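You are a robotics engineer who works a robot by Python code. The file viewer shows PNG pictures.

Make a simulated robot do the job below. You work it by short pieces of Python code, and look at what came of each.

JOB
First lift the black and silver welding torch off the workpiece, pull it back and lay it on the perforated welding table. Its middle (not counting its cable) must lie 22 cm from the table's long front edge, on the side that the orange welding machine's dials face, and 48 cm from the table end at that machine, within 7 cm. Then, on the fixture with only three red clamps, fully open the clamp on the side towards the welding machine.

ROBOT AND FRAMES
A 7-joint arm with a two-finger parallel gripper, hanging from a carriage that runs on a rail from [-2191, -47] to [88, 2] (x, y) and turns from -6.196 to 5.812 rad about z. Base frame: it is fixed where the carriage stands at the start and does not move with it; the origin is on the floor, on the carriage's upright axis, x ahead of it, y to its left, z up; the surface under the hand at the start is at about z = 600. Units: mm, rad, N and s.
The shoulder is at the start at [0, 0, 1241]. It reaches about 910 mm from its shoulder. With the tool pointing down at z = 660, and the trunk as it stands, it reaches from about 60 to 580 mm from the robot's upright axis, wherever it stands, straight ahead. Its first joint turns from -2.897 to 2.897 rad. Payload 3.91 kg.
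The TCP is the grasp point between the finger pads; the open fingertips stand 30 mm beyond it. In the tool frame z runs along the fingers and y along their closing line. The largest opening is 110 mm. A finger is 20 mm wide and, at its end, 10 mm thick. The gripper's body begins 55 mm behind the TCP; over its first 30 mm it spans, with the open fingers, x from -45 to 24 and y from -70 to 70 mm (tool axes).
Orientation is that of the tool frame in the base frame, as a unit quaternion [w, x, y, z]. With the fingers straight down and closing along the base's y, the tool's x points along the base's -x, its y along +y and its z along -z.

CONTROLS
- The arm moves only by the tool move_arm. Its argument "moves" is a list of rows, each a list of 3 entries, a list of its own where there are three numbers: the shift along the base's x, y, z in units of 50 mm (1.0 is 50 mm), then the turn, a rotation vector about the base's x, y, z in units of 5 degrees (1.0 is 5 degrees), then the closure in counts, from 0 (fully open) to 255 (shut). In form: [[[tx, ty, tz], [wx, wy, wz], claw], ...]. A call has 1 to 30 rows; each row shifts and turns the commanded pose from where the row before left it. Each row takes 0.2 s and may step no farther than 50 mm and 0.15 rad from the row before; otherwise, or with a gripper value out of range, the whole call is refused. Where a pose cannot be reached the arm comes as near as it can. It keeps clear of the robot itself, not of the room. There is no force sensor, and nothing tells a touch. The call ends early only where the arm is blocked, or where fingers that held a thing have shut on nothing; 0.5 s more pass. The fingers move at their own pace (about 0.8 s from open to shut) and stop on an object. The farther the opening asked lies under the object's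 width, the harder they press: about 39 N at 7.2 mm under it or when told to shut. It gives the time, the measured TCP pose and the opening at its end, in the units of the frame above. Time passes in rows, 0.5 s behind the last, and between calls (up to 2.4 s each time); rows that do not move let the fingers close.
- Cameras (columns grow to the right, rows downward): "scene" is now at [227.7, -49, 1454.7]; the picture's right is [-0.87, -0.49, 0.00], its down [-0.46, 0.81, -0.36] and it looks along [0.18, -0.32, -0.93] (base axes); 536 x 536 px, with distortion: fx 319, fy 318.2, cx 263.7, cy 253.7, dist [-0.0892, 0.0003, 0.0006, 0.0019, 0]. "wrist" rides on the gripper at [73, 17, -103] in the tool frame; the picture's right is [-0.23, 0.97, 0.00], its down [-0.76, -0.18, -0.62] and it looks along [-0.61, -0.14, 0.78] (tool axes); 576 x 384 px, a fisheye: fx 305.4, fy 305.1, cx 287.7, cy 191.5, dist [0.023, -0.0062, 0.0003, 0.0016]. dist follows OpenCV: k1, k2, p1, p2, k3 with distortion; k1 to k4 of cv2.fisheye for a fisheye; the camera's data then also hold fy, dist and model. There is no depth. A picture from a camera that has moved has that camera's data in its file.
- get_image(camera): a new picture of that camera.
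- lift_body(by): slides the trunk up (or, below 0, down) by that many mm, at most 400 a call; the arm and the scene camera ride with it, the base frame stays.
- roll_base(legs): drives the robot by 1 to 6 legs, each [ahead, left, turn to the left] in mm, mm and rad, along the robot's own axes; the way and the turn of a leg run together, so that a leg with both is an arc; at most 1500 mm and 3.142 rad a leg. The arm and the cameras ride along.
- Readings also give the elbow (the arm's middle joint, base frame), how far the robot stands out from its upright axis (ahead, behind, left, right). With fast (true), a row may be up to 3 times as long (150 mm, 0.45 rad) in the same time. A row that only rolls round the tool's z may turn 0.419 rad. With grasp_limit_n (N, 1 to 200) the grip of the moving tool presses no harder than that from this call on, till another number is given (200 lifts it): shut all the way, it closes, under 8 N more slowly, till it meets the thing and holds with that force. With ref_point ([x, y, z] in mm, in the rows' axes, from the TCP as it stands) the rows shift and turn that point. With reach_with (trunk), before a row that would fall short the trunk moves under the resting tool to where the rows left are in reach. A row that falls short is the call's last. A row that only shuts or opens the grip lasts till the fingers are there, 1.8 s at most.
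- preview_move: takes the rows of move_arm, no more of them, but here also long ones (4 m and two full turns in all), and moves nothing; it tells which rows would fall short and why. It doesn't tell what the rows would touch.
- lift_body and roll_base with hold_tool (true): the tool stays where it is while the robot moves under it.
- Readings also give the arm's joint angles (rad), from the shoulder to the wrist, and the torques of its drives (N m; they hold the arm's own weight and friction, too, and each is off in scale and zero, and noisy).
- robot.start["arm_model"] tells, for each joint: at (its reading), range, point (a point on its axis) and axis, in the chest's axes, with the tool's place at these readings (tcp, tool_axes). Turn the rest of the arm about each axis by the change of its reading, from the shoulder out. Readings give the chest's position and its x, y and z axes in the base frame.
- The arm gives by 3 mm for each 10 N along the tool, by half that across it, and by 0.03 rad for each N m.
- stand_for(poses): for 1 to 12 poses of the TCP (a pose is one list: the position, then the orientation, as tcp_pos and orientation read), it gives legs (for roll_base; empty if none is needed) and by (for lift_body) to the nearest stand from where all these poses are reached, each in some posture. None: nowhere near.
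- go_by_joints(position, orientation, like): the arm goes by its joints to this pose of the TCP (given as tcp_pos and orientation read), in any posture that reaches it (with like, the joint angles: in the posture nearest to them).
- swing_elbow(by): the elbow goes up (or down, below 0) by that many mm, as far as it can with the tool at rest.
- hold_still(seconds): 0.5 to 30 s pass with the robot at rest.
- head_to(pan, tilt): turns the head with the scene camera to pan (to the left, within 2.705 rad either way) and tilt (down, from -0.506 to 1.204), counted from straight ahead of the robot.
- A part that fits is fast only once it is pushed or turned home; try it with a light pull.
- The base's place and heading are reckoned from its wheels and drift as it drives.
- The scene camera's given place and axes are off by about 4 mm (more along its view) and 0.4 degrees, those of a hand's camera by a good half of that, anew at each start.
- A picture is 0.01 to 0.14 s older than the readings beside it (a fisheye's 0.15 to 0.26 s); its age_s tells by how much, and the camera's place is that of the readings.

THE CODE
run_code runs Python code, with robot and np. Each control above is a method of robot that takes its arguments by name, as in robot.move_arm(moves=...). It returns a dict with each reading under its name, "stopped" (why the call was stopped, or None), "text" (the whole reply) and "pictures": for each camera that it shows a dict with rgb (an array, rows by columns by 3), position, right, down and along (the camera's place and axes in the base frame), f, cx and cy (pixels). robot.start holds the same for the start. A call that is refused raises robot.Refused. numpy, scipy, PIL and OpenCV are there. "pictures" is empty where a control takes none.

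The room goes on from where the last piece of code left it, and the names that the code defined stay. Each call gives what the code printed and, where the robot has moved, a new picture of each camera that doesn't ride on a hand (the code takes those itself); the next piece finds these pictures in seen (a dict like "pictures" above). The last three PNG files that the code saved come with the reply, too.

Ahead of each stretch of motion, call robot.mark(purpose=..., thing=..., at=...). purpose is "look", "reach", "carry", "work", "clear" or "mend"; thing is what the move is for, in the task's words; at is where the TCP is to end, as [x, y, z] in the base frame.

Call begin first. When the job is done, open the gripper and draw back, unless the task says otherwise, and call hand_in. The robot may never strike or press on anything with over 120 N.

Request:
begin()

```text
The code runs in /workdir/runs/start0.
t: 0.0
tcp_pos: [155.5, -443.9, 1133.8]
orientation: [-0.001, 0.0, 1.0, 0.0]
width: 109.9
joint angles: [0.403, 1.4, 1.161, 1.85, -1.51, -2.011, -2.204]
joint torques: [-0.04, 17.22, -8.68, -0.42, -0.19, -0.03, 0.0]
elbow: [311.7, -170.3, 1197.2]
trunk travel left (down, up): [-163.0, 417.0]
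robot x, y, heading: [0.3, 3.2, -0.001]
stands out: [392.0, 94.0, 94.0, 514.0]
chest position: [0.7, -0.9, 1241.3]
chest axes: [[1.0, 0.0, 0.0], [0.0, 1.0, 0.0], [0.0, 0.0, 1.0]]
head pan, tilt: [-1.056, 1.201]
at 0 s; pictures: scene
```

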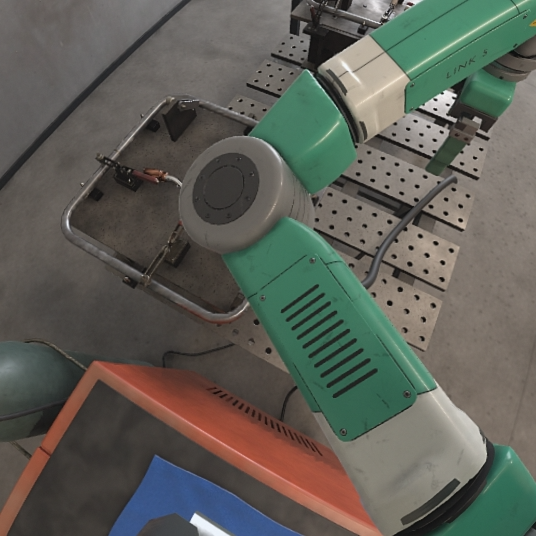

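```python
import json, cv2
from PIL import Image
print({k:v for k,v in robot.start.items() if k not in('pictures','text')})
def save(p,name,s=1):
    im=Image.fromarray(p['rgb'])
    if s!=1: im=im.resize((int(im.width*s),int(im.height*s)),Image.LANCZOS)
    im.save(name)
w=robot.get_image(camera='wrist'); print(w['text'])
w0=w['pictures']['wrist']; print({k:v for k,v in w0.items() if k!='rgb'})
s0=robot.get_image(camera='scene')['pictures']['scene']; print({k:v for k,v in s0.items() if k!='rgb'})
save(w0,'w0.png',2); save(s0,'s0.png',2)
```

```text
{'stopped': None, 't': 0.0, 'tcp_pos': [155.5, -443.9, 1133.8], 'orientation': [-0.001, 0.0, 1.0, 0.0], 'width': 109.9, 'joint angles': [0.403, 1.4, 1.161, 1.85, -1.51, -2.011, -2.204], 'joint torques': [-0.04, 17.22, -8.68, -0.42, -0.19, -0.03, 0.0], 'elbow': [311.7, -170.3, 1197.2], 'trunk travel left (down, up)': [-163.0, 417.0], 'robot x, y, heading': [0.3, 3.2, -0.001], 'stands out': [392.0, 94.0, 94.0, 514.0], 'chest position': [0.7, -0.9, 1241.3], 'chest axes': [[1.0, 0.0, 0.0], [0.0, 1.0, 0.0], [0.0, 0.0, 1.0]], 'head pan, tilt': [-1.056, 1.201], 'arm_model': {'at': [0.40317, 1.39923, 1.16012, 1.85005, -1.50919, -2.0101, -2.20365], 'range': [[-2.86234, 2.86234], [-1.15192, 2.16421], [-2.56563, 2.56563], [0.03491, 2.56563], [-2.86234, 2.86234], [-2.00713, 2.00713], [-3.00197, 3.00197]], 'point': [[0.0, 0.0, 102.8], [0.0, 0.0, 0.0], [96.7, -41.2, -18.2], [311.2, -170.1, -46.0], [281.8, -273.5, -1.2], [156.4, -444.4, 98.4], [156.4, -444.4, 28.4]], 'axis': [[0.0, 0.0, -1.0], [-0.3923, -0.9198, 0.0], [0.9063, -0.3865, -0.1708], [-0.3007, -0.3058, -0.9034], [-0.5352, -0.7299, 0.4252], [-0.8064, 0.5914, 0.0001], [0.0, 0.0001, -1.0]], 'slides': [False, False, False, False, False, False, False], 'tcp': [156.4, -444.4, -106.6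], 'tool_axes': [[-1.0, 0.0, 0.0], [0.0, 1.0, 0.0001], [0.0, 0.0001, -1.0]]}}
taken
{'position': array([  82.8, -426.3, 1234.9]), 'right': array([ 2.268e-01,  9.739e-01, -2.000e-04]), 'down': array([ 0.7613, -0.1771,  0.6237]), 'along': array([ 0.6074, -0.1416, -0.7817]), 'f': 305.4, 'cx': 287.7, 'cy': 191.5, 'fy': 305.1, 'dist': array([ 0.023 , -0.0062,  0.0003,  0.0016]), 'model': 'fisheye', 'age_s': 0.199}
{'position': array([ 227.7,  -49. , 1454.7]), 'right': array([-0.8703, -0.4926,  0.    ]), 'down': array([-0.4591,  0.8111, -0.3624]), 'along': array([ 0.1785, -0.3154, -0.932 ]), 'f': 319.0, 'cx': 263.7, 'cy': 253.7, 'fy': 318.2, 'dist': array([-0.0892,  0.0003,  0.0006,  0.0019,  0.    ]), 'model': 'radial', 'age_s': 0.027}
at 0 s; pictures: w0.png, s0.png
```

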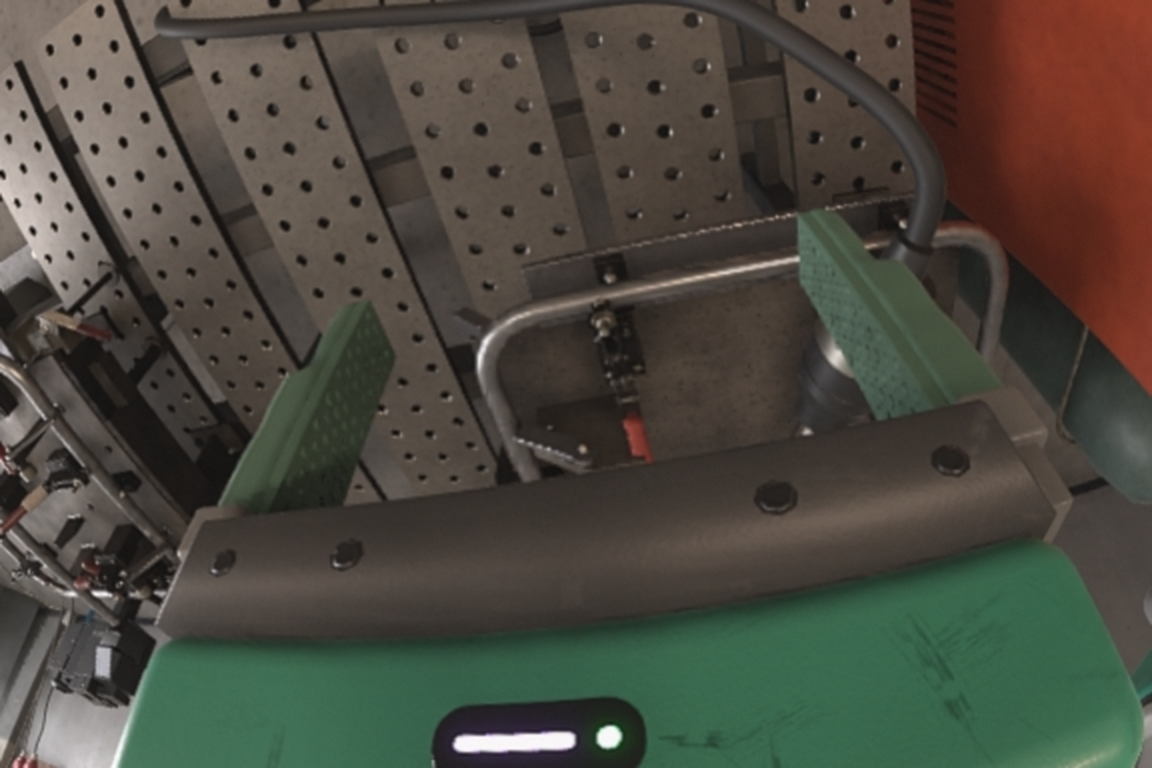

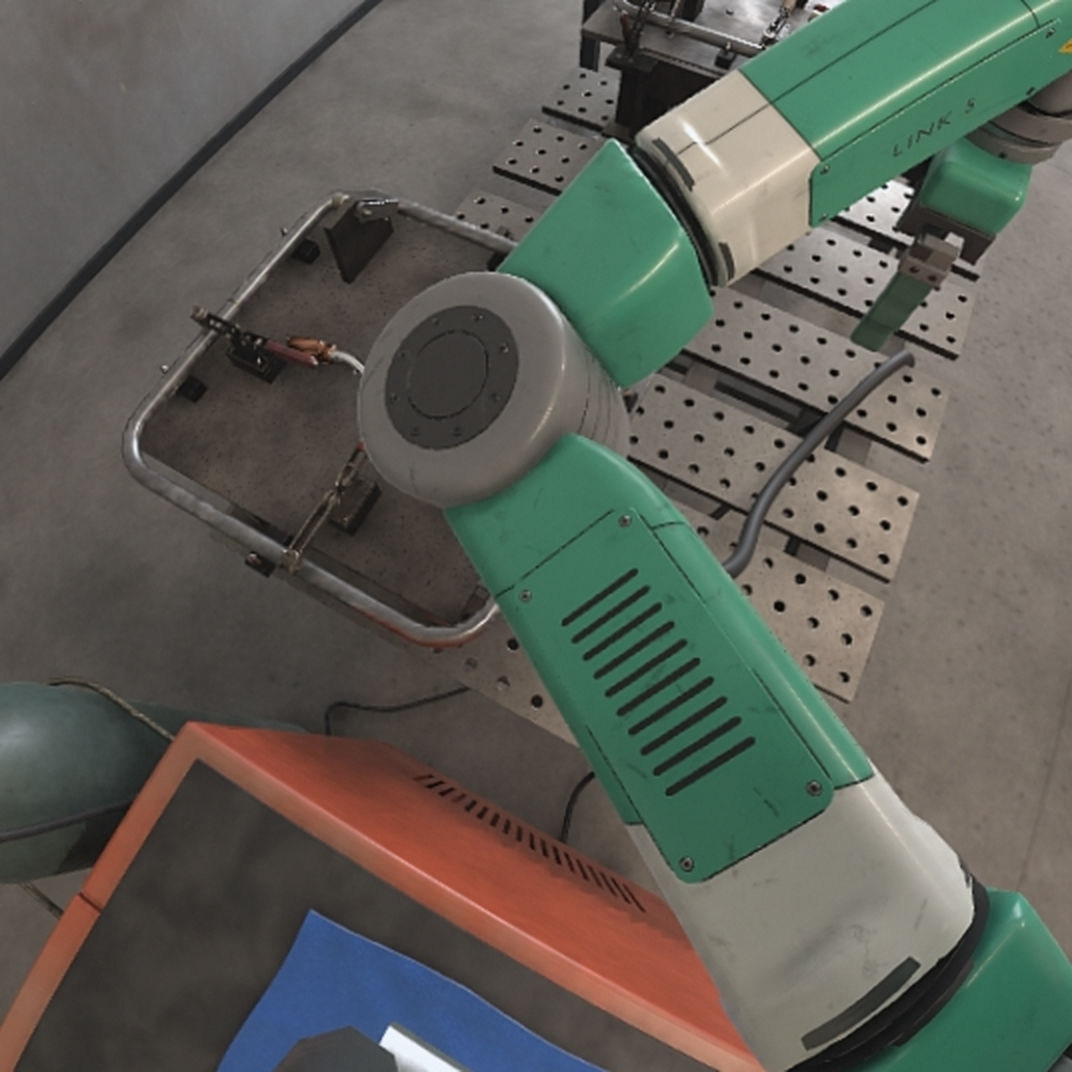

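```python
from scipy.spatial.transform import Rotation as Rot
def KD(p):
    K=np.array([[p['f'],0,p['cx']],[0,p.get('fy',p['f']),p['cy']],[0,0,1.]]); return K,np.array(p['dist'],float)
def Rm(p):
    M=np.array([p['right'],p['down'],p['along']],float).T
    U,S,Vt=np.linalg.svd(M); return U@Vt
def ray(p,uv):
    K,D=KD(p); uv=np.array(uv,float).reshape(-1,1,2)
    if p['model']=='fisheye': n=cv2.fisheye.undistortPoints(uv,K,D.reshape(4,1))
    else: n=cv2.undistortPointsIter(uv,K,D,None,None,(3,100,1e-9))
    n=n.reshape(-1,2); d=np.c_[n,np.ones(len(n))]@Rm(p).T
    return d/np.linalg.norm(d,axis=1,keepdims=True)
def onz(p,uv,z):
    d=ray(p,uv); o=np.array(p['position'],float)
    return o+d*((z-o[2])/d[:,2])[:,None]
def proj(p,P):
    K,D=KD(p); P=np.array(P,float).reshape(-1,3); c=(P-p['position'])@Rm(p)
    if p['model']=='fisheye':
        r=np.hypot(c[:,0],c[:,1]); th=np.arctan2(r,c[:,2]); td=th*(1+D[0]*th**2+D[1]*th**4+D[2]*th**6+D[3]*th**8)
        s=td/np.maximum(r,1e-9); x=c[:,0]*s; y=c[:,1]*s
    else:
        z=np.maximum(c[:,2],1e-6); a=c[:,0]/z; b=c[:,1]/z; r2=a*a+b*b
        k=1+D[0]*r2+D[1]*r2**2+D[4]*r2**3
        x=a*k+2*D[2]*a*b+D[3]*(r2+2*a*a); y=b*k+D[2]*(r2+2*b*b)+2*D[3]*a*b
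        x=np.where(r2>3.2,99,x)
    return np.c_[K[0,0]*x+K[0,2],K[1,1]*y+K[1,2]]
def tri(obs):
    A=np.zeros((3,3));b=np.zeros(3)
    for p,uv in obs:
        d=ray(p,uv)[0]; M=np.eye(3)-np.outer(d,d); A+=M; b+=M@np.array(p['position'])
    X=np.linalg.solve(A,b)
    return X,[np.round(proj(p,X)[0]-np.array(uv),1).tolist() for p,uv in obs]
def ortho(p,z,x0,x1,y0,y1,s=1.0,grid=100):
    # image: right = -y, up = +x
    ys=np.arange(y1,y0,-1/s); xs=np.arange(x1,x0,-1/s)
    Y,X=np.meshgrid(ys,xs); uv=proj(p,np.c_[X.ravel(),Y.ravel(),np.full(X.size,z)]).astype(np.float32)
    im=cv2.remap(p['rgb'],uv[:,0].reshape(X.shape),uv[:,1].reshape(X.shape),cv2.INTER_CUBIC)
    im=np.ascontiguousarray(im)
    if grid:
        for x in range(int(np.ceil(x0/grid))*grid,int(x1),grid):
            r=int((x1-x)*s); cv2.line(im,(0,r),(im.shape[1],r),(0,255,255),1); cv2.putText(im,f'x{x}',(2,r-2),0,.4,(255,255,0),1)
        for y in range(int(np.ceil(y0/grid))*grid,int(y1),grid):
            c=int((y1-y)*s); cv2.line(im,(c,0),(c,im.shape[0]),(0,255,255),1); cv2.putText(im,f'y{y}',(c+2,12),0,.4,(255,255,0),1)
    return im
def crop(p,u0,v0,u1,v1,s,name=None,gamma=1.0,marks=None):
    a=p['rgb'][v0:v1,u0:u1]
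    a=(255*(a/255.)**gamma).astype(np.uint8)
    im=np.ascontiguousarray(cv2.resize(a,None,fx=s,fy=s,interpolation=cv2.INTER_CUBIC))
    st=10 if s>=5 else 20
    for u in range((u0//st+1)*st,u1,st):
        c=int((u-u0+.5)*s); cv2.line(im,(c,0),(c,8),(255,255,0),1); cv2.putText(im,str(u),(c-10,20),0,.35,(255,255,0),1)
    for v in range((v0//st+1)*st,v1,st):
        r=int((v-v0+.5)*s); cv2.line(im,(0,r),(8,r),(255,255,0),1); cv2.putText(im,str(v),(10,r+4),0,.35,(255,255,0),1)
    if marks is not None:
        for q in proj(p,marks): cv2.circle(im,(int((q[0]-u0+.5)*s),int((q[1]-v0+.5)*s)),3,(0,255,255),1)
    if name: Image.fromarray(im).save(name)
    return im
np.set_printoptions(precision=1,suppress=True)
print(onz(s0,np.array([[850,700],[884,602],[893,578],[919,493],[932,458],[958,354],[578,745],[440,668],[494,166],[543,106]])/2,600))
print(tri([(s0,(908/2,356/2)),(w0,(163/2,20/2))]))
Image.fromarray(ortho(s0,600,-250,750,-1200,100,.9)).save('a.png')
Image.fromarray(ortho(w0,600,-250,750,-1200,100,.9)).save('b.png')
```

```text
[[ -114.1  -309.8   600. ]
 [ -111.7  -459.8   600. ]
 [ -112.4  -499.8   600. ]
 [ -107.9  -647.9   600. ]
 [ -109.9  -716.3   600. ]
 [  -98.9  -933.8   600. ]
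 [  176.    -87.6   600. ]
 [  379.6   -83.3   600. ]
 [  787.6  -909.1   600. ]
 [  792.5 -1108.3   600. ]]
(array([ -14.8, -842.8,  638.1]), [[0.9, 1.0], [-0.1, 1.9]])
at 0 s; pictures: a.png, b.png
```

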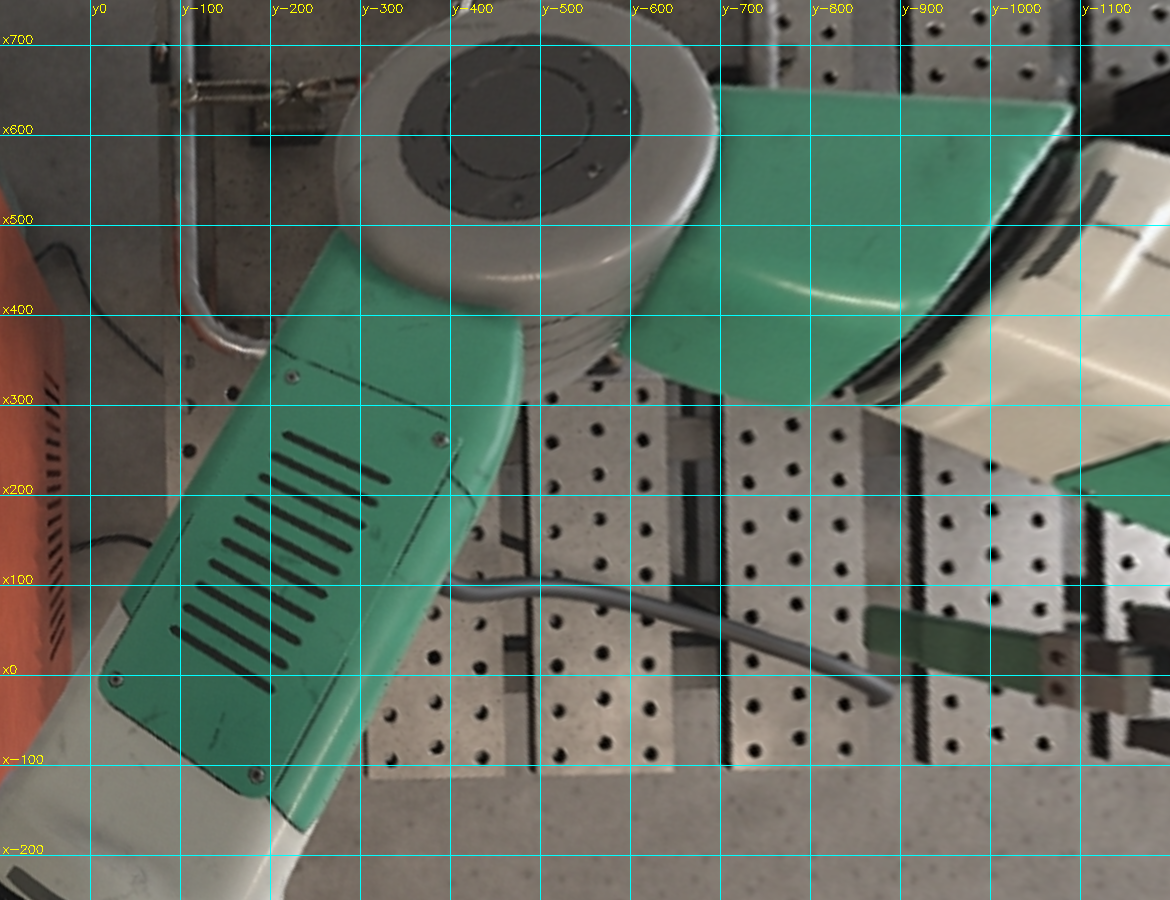

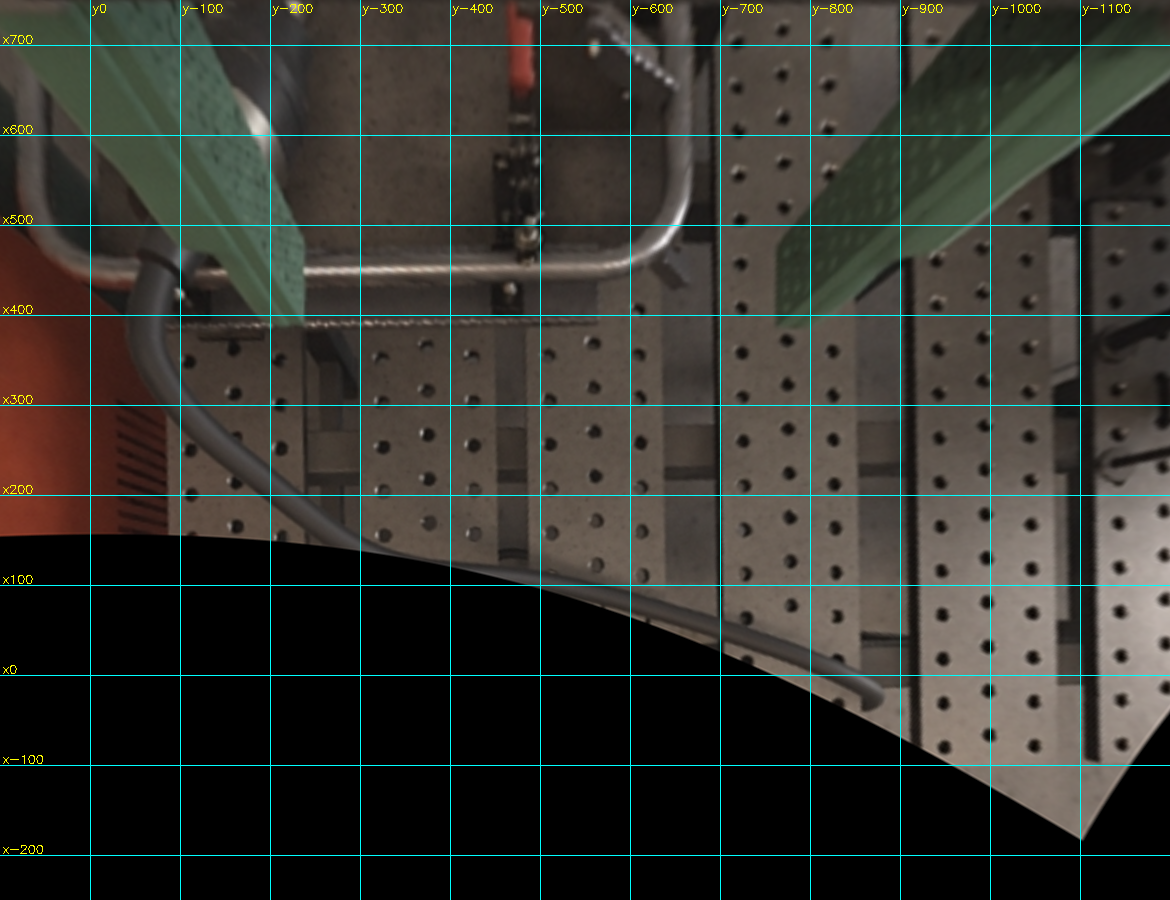

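```python
crop(s0,50,80,270,340,4.5,'a.png',.7); crop(w0,220,70,540,270,4,'b.png',.7)
Image.fromarray(np.hstack([ortho(s0,825,200,900,-700,0,1),ortho(w0,825,200,900,-700,0,1)])).save('c.png')
```

```text
at 0 s; pictures: a.png, b.png, c.png
```

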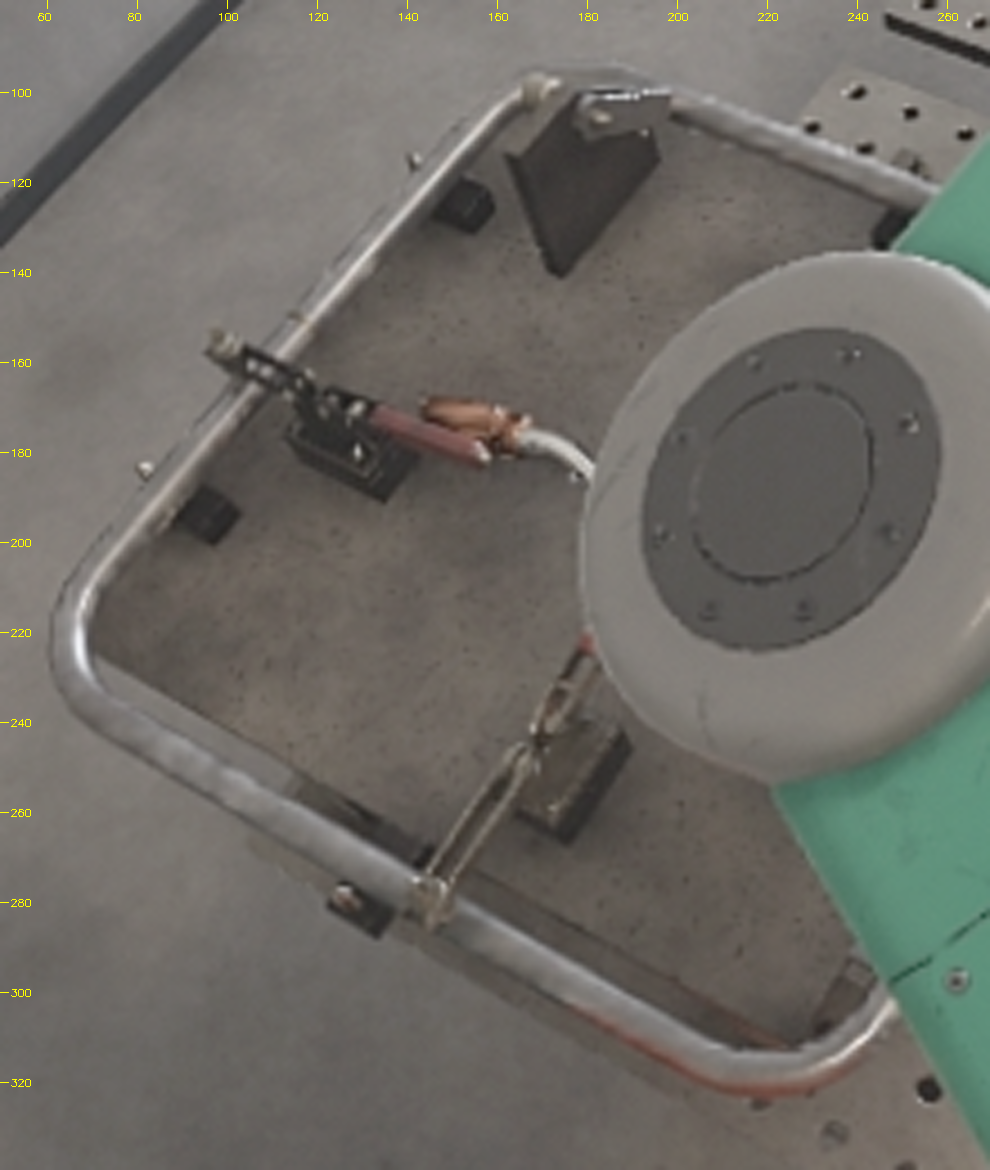

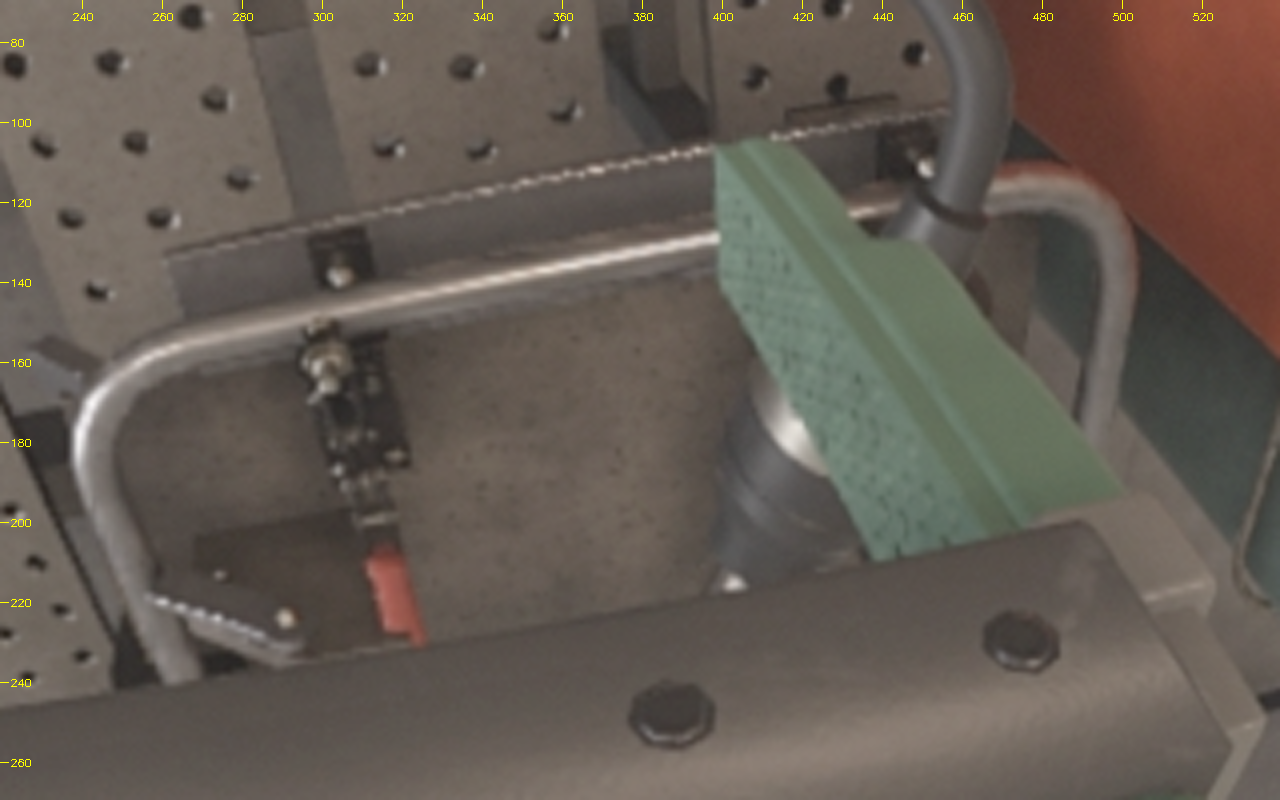

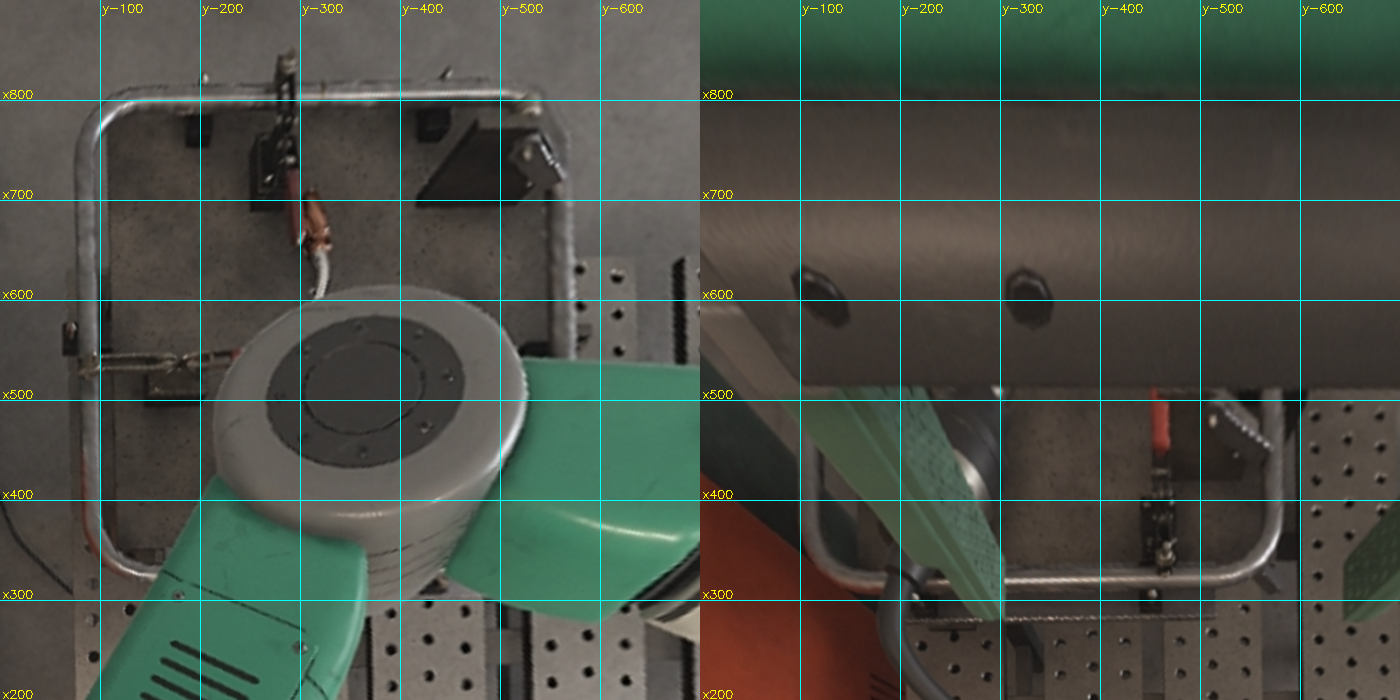

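```python
print(tri([(s0,(416/2,779/2)),(w0,(957/2,127/2))]))
for z in (900,1000,1100,1200): print(z,onz(s0,[[95,362],[370,530],[157,456],[195,513]],z).tolist())
am=robot.start['arm_model']
def fk(q,chest=None,axes=None):
    R=np.eye(3);t=np.zeros(3);pts=[]
    for i in range(7):
        p=np.array(am['point'][i]);a=np.array(am['axis'][i]);a=a/np.linalg.norm(a)
        pts.append(R@p+t)
        Ri=Rot.from_rotvec(a*(q[i]-am['at'][i])).as_matrix()
        t=t+R@(p-Ri@p);R=R@Ri
    T=R@np.array(am['tcp'])+t; A=R@np.array(am['tool_axes']).T
    pts=np.array(pts)
    if chest is not None:
        C=np.eye(3) if axes is None else np.array(axes).T
        return C@T+chest,C@A,pts@C.T+chest
    return T,A,pts
r=robot.preview_move(moves=[[[4,3,-1.5],[0,0,-4],0]]); print(r)
```

```text
(array([353.9,  64.3, 458.2]), [[-0.8, -1.1], [0.4, -1.2]])
900 [[487.1584538967396, 78.47753977636864, 900.0], [-22.42672218747606, 72.02549343372033, 900.0], [312.1405130176988, 140.97711613735476, 900.0], [218.26918766388502, 178.47670851723265, 900.0]]
1000 [[440.38389938137277, 55.49619134003032, 1000.0], [22.665529874445014, 50.207304604854215, 1000.0], [296.91777766206536, 106.72849235200147, 1000.0], [219.96935213767534, 137.4677471836771, 1000.0]]
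1100 [[393.60934486600604, 32.51484290369201, 1100.0], [67.75778193636603, 28.389115775988103, 1100.0], [281.6950423064319, 72.47986856664818, 1100.0], [221.66951661146567, 96.45878585012156, 1100.0]]
1200 [[346.8347903506392, 9.533494467353698, 1200.0], [112.85003399828707, 6.570926947121997, 1200.0], [266.47230695079844, 38.231244781294876, 1200.0], [223.36968108525602, 55.449824516566, 1200.0]]
{'stopped': None, 'text': 'every row is in reach', 'every row is in reach': '', 'pictures': {}}
at 0 s; pictures: scene
```

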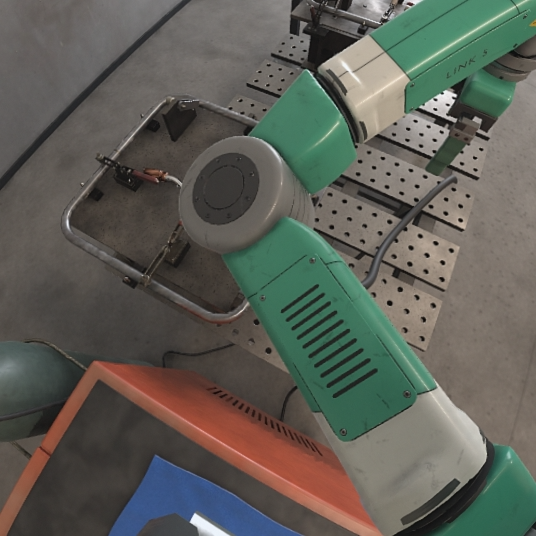

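```python
robot.mark(purpose='look',thing='orange welding machine',at=[155.5,-443.9,1133.8])
r=robot.head_to(pan=1.5,tilt=1.1); print(r['text'])
s1=robot.get_image(camera='scene')['pictures']['scene']; print({k:v for k,v in s1.items() if k!='rgb'}); save(s1,'a.png',2)
```

```text
t: 2.7
tcp_pos: [155.5, -443.9, 1133.8]
orientation: [-0.001, 0.0, 1.0, 0.0]
width: 109.9
joint angles: [0.403, 1.4, 1.161, 1.85, -1.51, -2.011, -2.204]
joint torques: [-0.22, 17.72, -8.45, 0.21, -0.14, -0.1, 0.04]
elbow: [311.7, -170.3, 1197.2]
trunk travel left (down, up): [-163.0, 417.0]
robot x, y, heading: [0.3, 3.2, -0.001]
stands out: [392.0, 94.0, 94.0, 514.0]
chest position: [0.7, -0.9, 1241.3]
chest axes: [[1.0, 0.0, 0.0], [0.0, 1.0, 0.0], [0.0, 0.0, 1.0]]
head pan, tilt: [1.501, 1.1]
{'position': array([ 204.5,   63.6, 1460.7]), 'right': array([ 1. , -0.1,  0. ]), 'down': array([-0.1, -0.9, -0.5]), 'along': array([ 0. ,  0.5, -0.9]), 'f': 319.0, 'cx': 263.7, 'cy': 253.7, 'fy': 318.2, 'dist': array([-0.1,  0. ,  0. ,  0. ,  0. ]), 'model': 'radial', 'age_s': 0.015}
at 3 s; pictures: scene, a.png
```

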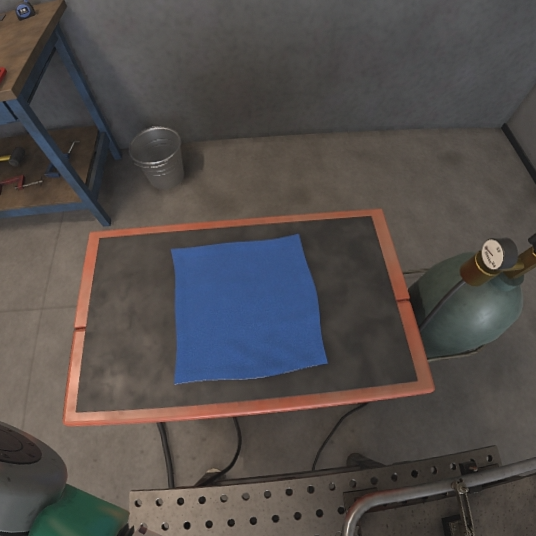

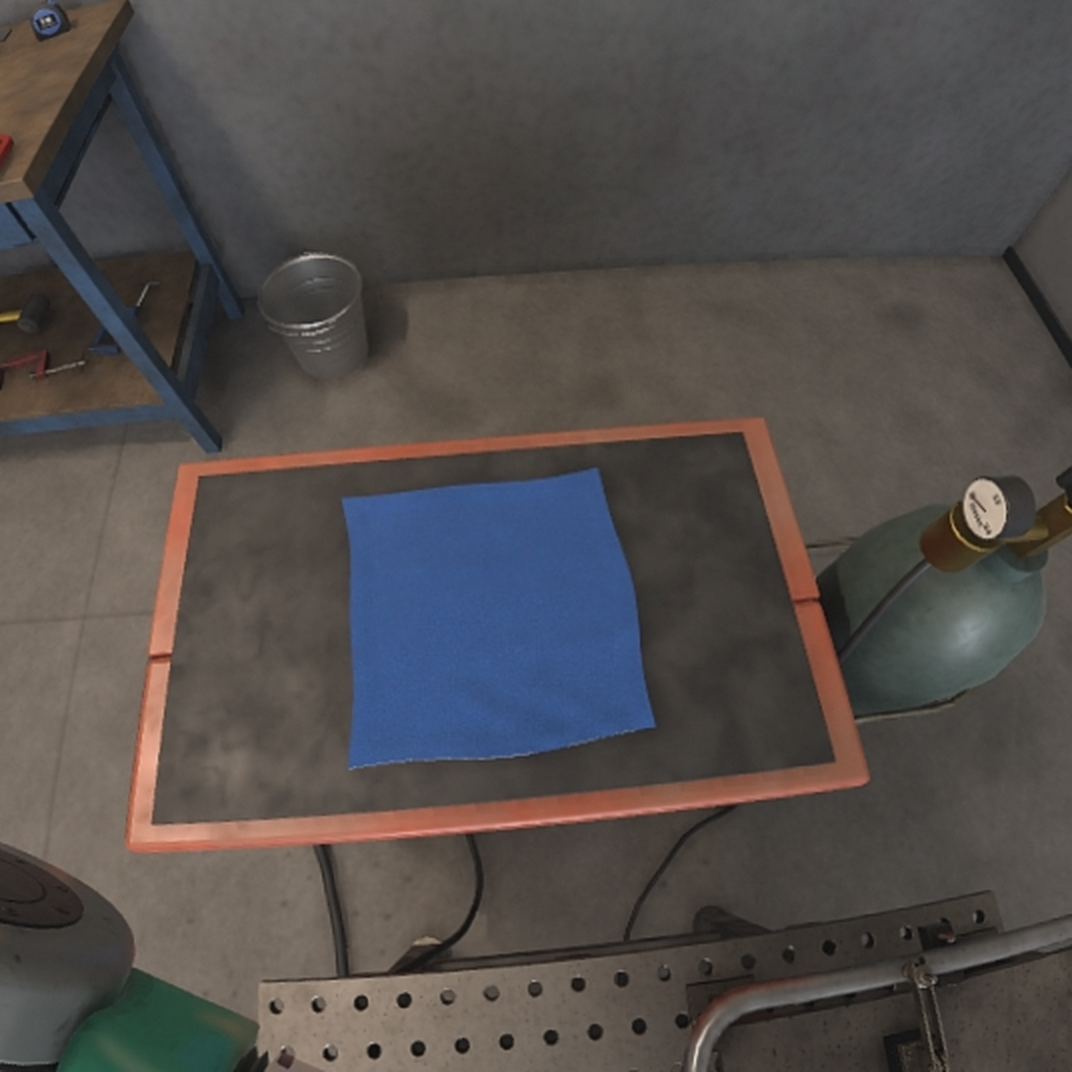

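```python
print('machine corner',tri([(s0,(95,362)),(s1,(868/2,781/2))]))
print('cloth corner',tri([(s0,(156.5,455.5)),(s1,(654/2,727/2))]))
print('table corners',onz(s1,[[260/2,982/2],[991/2,891/2]],600))
print('spindle',tri([(s0,(145,279)),(s1,(922/2,972/2))]))
robot.mark(purpose='look',thing='welding torch',at=[155.5,-443.9,1133.8])
r=robot.head_to(pan=-0.8,tilt=1.15)
s2=robot.get_image(camera='scene')['pictures']['scene']; print({k:v for k,v in s2.items() if k!='rgb'})
```

```text
machine corner (array([471.8,  70.7, 935.2]), [[-0.6, -0.2], [-0.6, 0.2]])
cloth corner (array([307.7, 127. , 941.1]), [[-0.6, -0.2], [-0.5, 0.2]])
table corners [[-119.6  -95.4  600. ]
 [ 772.2  -75.1  600. ]]
spindle (array([528.3, -89.5, 842.8]), [[-0.5, -0.2], [-0.6, 0.2]])
{'position': array([ 241.9,  -43.1, 1457.7]), 'right': array([-0.7, -0.7,  0. ]), 'down': array([-0.6,  0.7, -0.4]), 'along': array([ 0.3, -0.3, -0.9]), 'f': 319.0, 'cx': 263.7, 'cy': 253.7, 'fy': 318.2, 'dist': array([-0.1,  0. ,  0. ,  0. ,  0. ]), 'model': 'radial', 'age_s': 0.035}
at 5 s; pictures: scene
```

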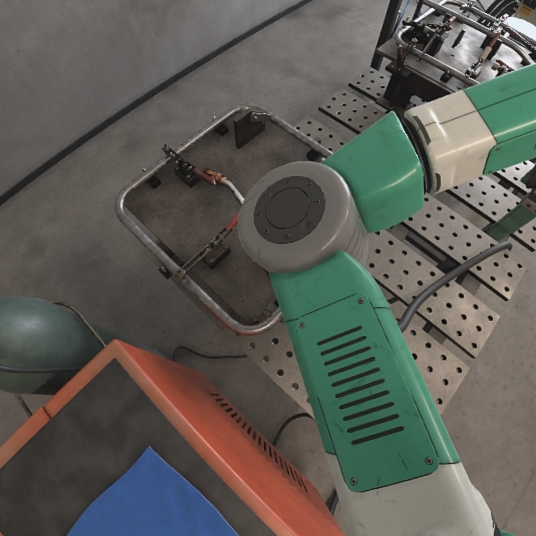

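```python
st={'r':r}
def Rq(q): return Rot.from_quat([q[1],q[2],q[3],q[0]])
def qR(R): x,y,z,w=R.as_quat(); return [w,x,y,z]
R0=Rq([0,0,1,0])
def yawR(d): return Rot.from_euler('z',d,degrees=True)*R0
def cur(): return np.array(st['r']['tcp_pos'],float),Rq(st['r']['orientation'])
def rows_to(way,claw,step=40,astep=0.12,start=None):
    p,R=cur() if start is None else start; rows=[]
    for wp in way:
        P=np.array(wp[0],float); Q=wp[1] if len(wp)>1 and wp[1] is not None else R
        c=wp[2] if len(wp)>2 and wp[2] is not None else claw
        s=wp[3] if len(wp)>3 else step
        rv=(Q*R.inv()).as_rotvec(); n=int(max(1,np.ceil(np.linalg.norm(P-p)/s),np.ceil(np.linalg.norm(rv)/astep)))
        for i in range(n): rows.append([((P-p)/n/50).tolist(),(np.degrees(rv)/n/5).tolist(),int(c)])
        p,R=P,Q
    return rows
def show(r):
    for k in ('stopped','t','tcp_pos','orientation','width','joint angles','joint torques','elbow','chest position'): print(k,r.get(k),end='; ')
    print()
def go(way,claw,step=40,astep=0.12,**kw):
    rows=rows_to(way,claw,step,astep)
    pv=robot.preview_move(moves=rows)
    if 'every row is in reach' not in pv['text']: print('PREVIEW',pv['text']); return None
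    r=robot.move_arm(moves=rows,**kw); st['r']=r; show(r); return r
def pic(c): return robot.get_image(camera=c)['pictures'][c]
robot.mark(purpose='reach',thing='welding torch',at=[350,-290,1080])
r=go([([350,-290,1080],yawR(-20))],0); print(r['text'])
w1=pic('wrist'); s3=pic('scene'); save(w1,'a.png',2); save(s3,'b.png',2)
```

```text
stopped None; t 7.1; tcp_pos [348.5, -289.0, 1079.6]; orientation [0.0, 0.174, 0.985, -0.001]; width 109.9; joint angles [-0.255, 1.532, 1.422, 1.95, -1.59, -1.721, -1.346]; joint torques [0.2, 17.13, -8.94, -1.23, -0.05, -0.23, -0.02]; elbow [352.2, 54.0, 1231.0]; chest position [0.6, -1.0, 1241.0]; 
t: 7.1
tcp_pos: [348.5, -289.0, 1079.6]
orientation: [0.0, 0.174, 0.985, -0.001]
width: 109.9
joint angles: [-0.255, 1.532, 1.422, 1.95, -1.59, -1.721, -1.346]
joint torques: [0.2, 17.13, -8.94, -1.23, -0.05, -0.23, -0.02]
elbow: [352.2, 54.0, 1231.0]
joints allow a turn about the tool's z of: [4.189, -1.571]
trunk travel left (down, up): [-163.0, 417.0]
robot x, y, heading: [0.3, 3.2, -0.001]
stands out: [427.0, 94.0, 116.0, 359.0]
chest position: [0.6, -1.0, 1241.0]
chest axes: [[1.0, -0.0001, -0.0001], [0.0001, 1.0, -0.0001], [0.0001, 0.0001, 1.0]]
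head pan, tilt: [-0.801, 1.148]
at 7 s; pictures: scene, a.png, b.png
```

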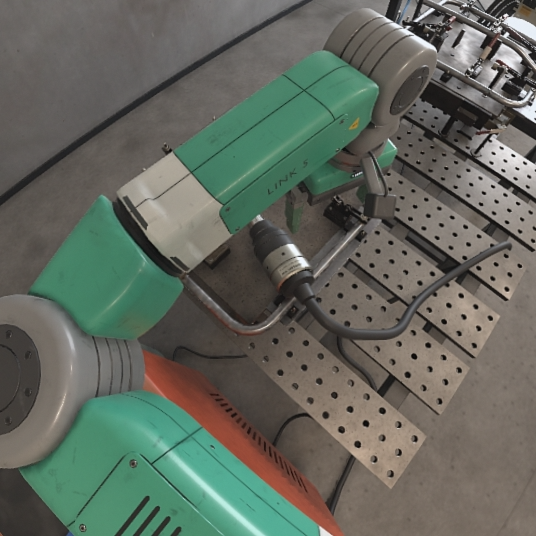

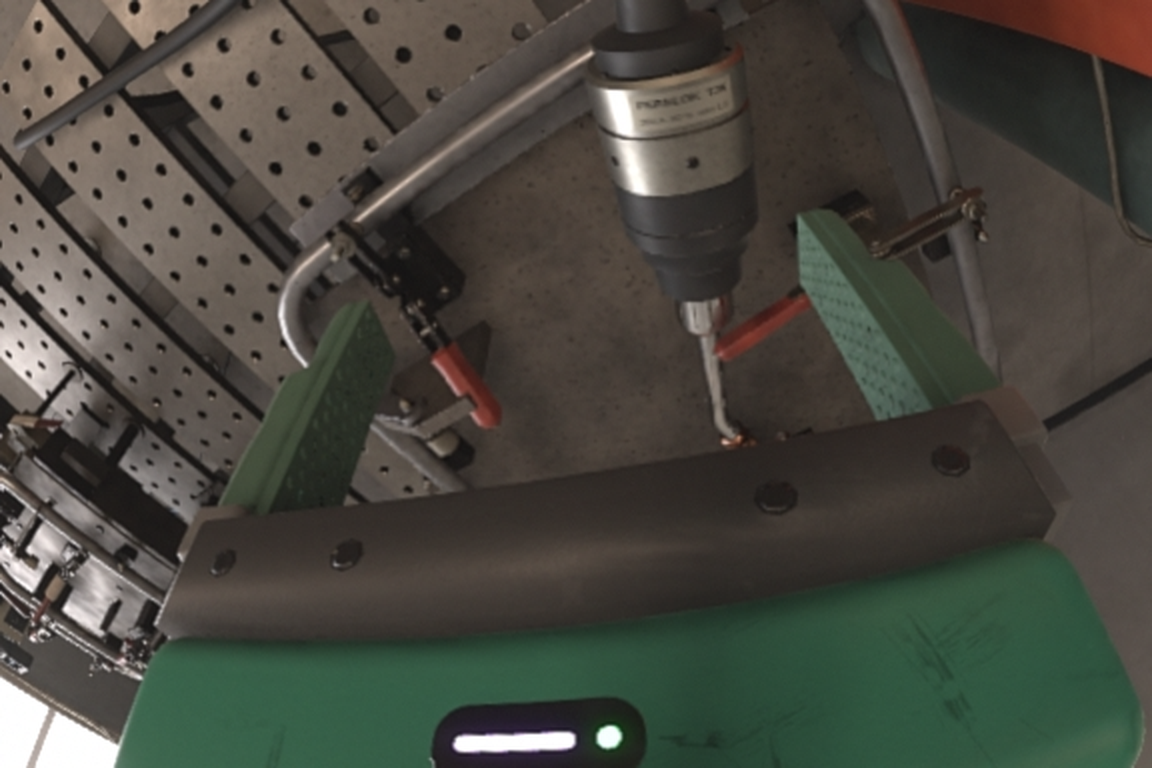

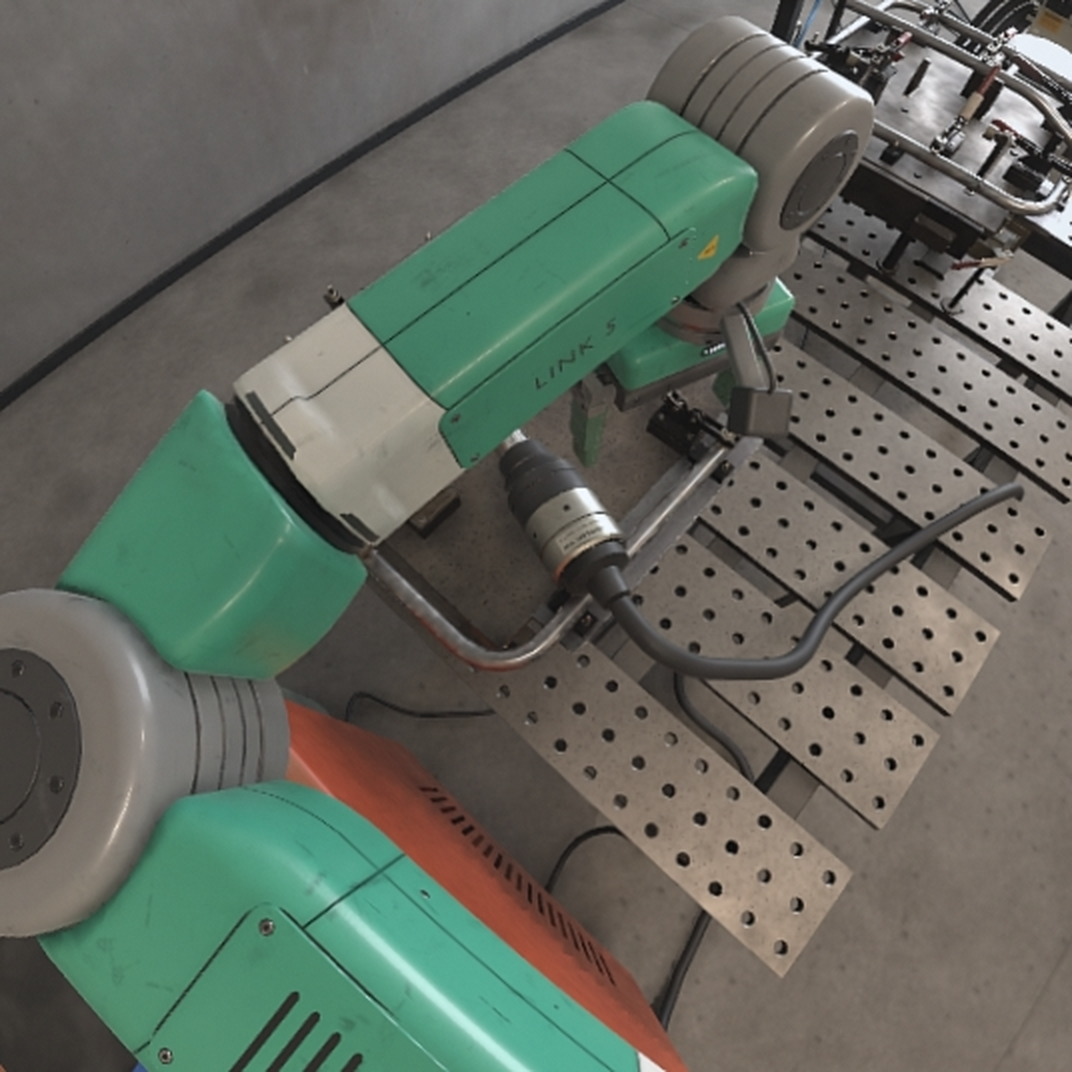

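```python
crop(s3,230,200,340,330,8,'a.png',.7); crop(w1,270,0,510,240,4.5,'b.png',.7); crop(s2,150,130,270,290,7,'c.png',.7)
```

```text
at 7 s; pictures: a.png, b.png, c.png
```

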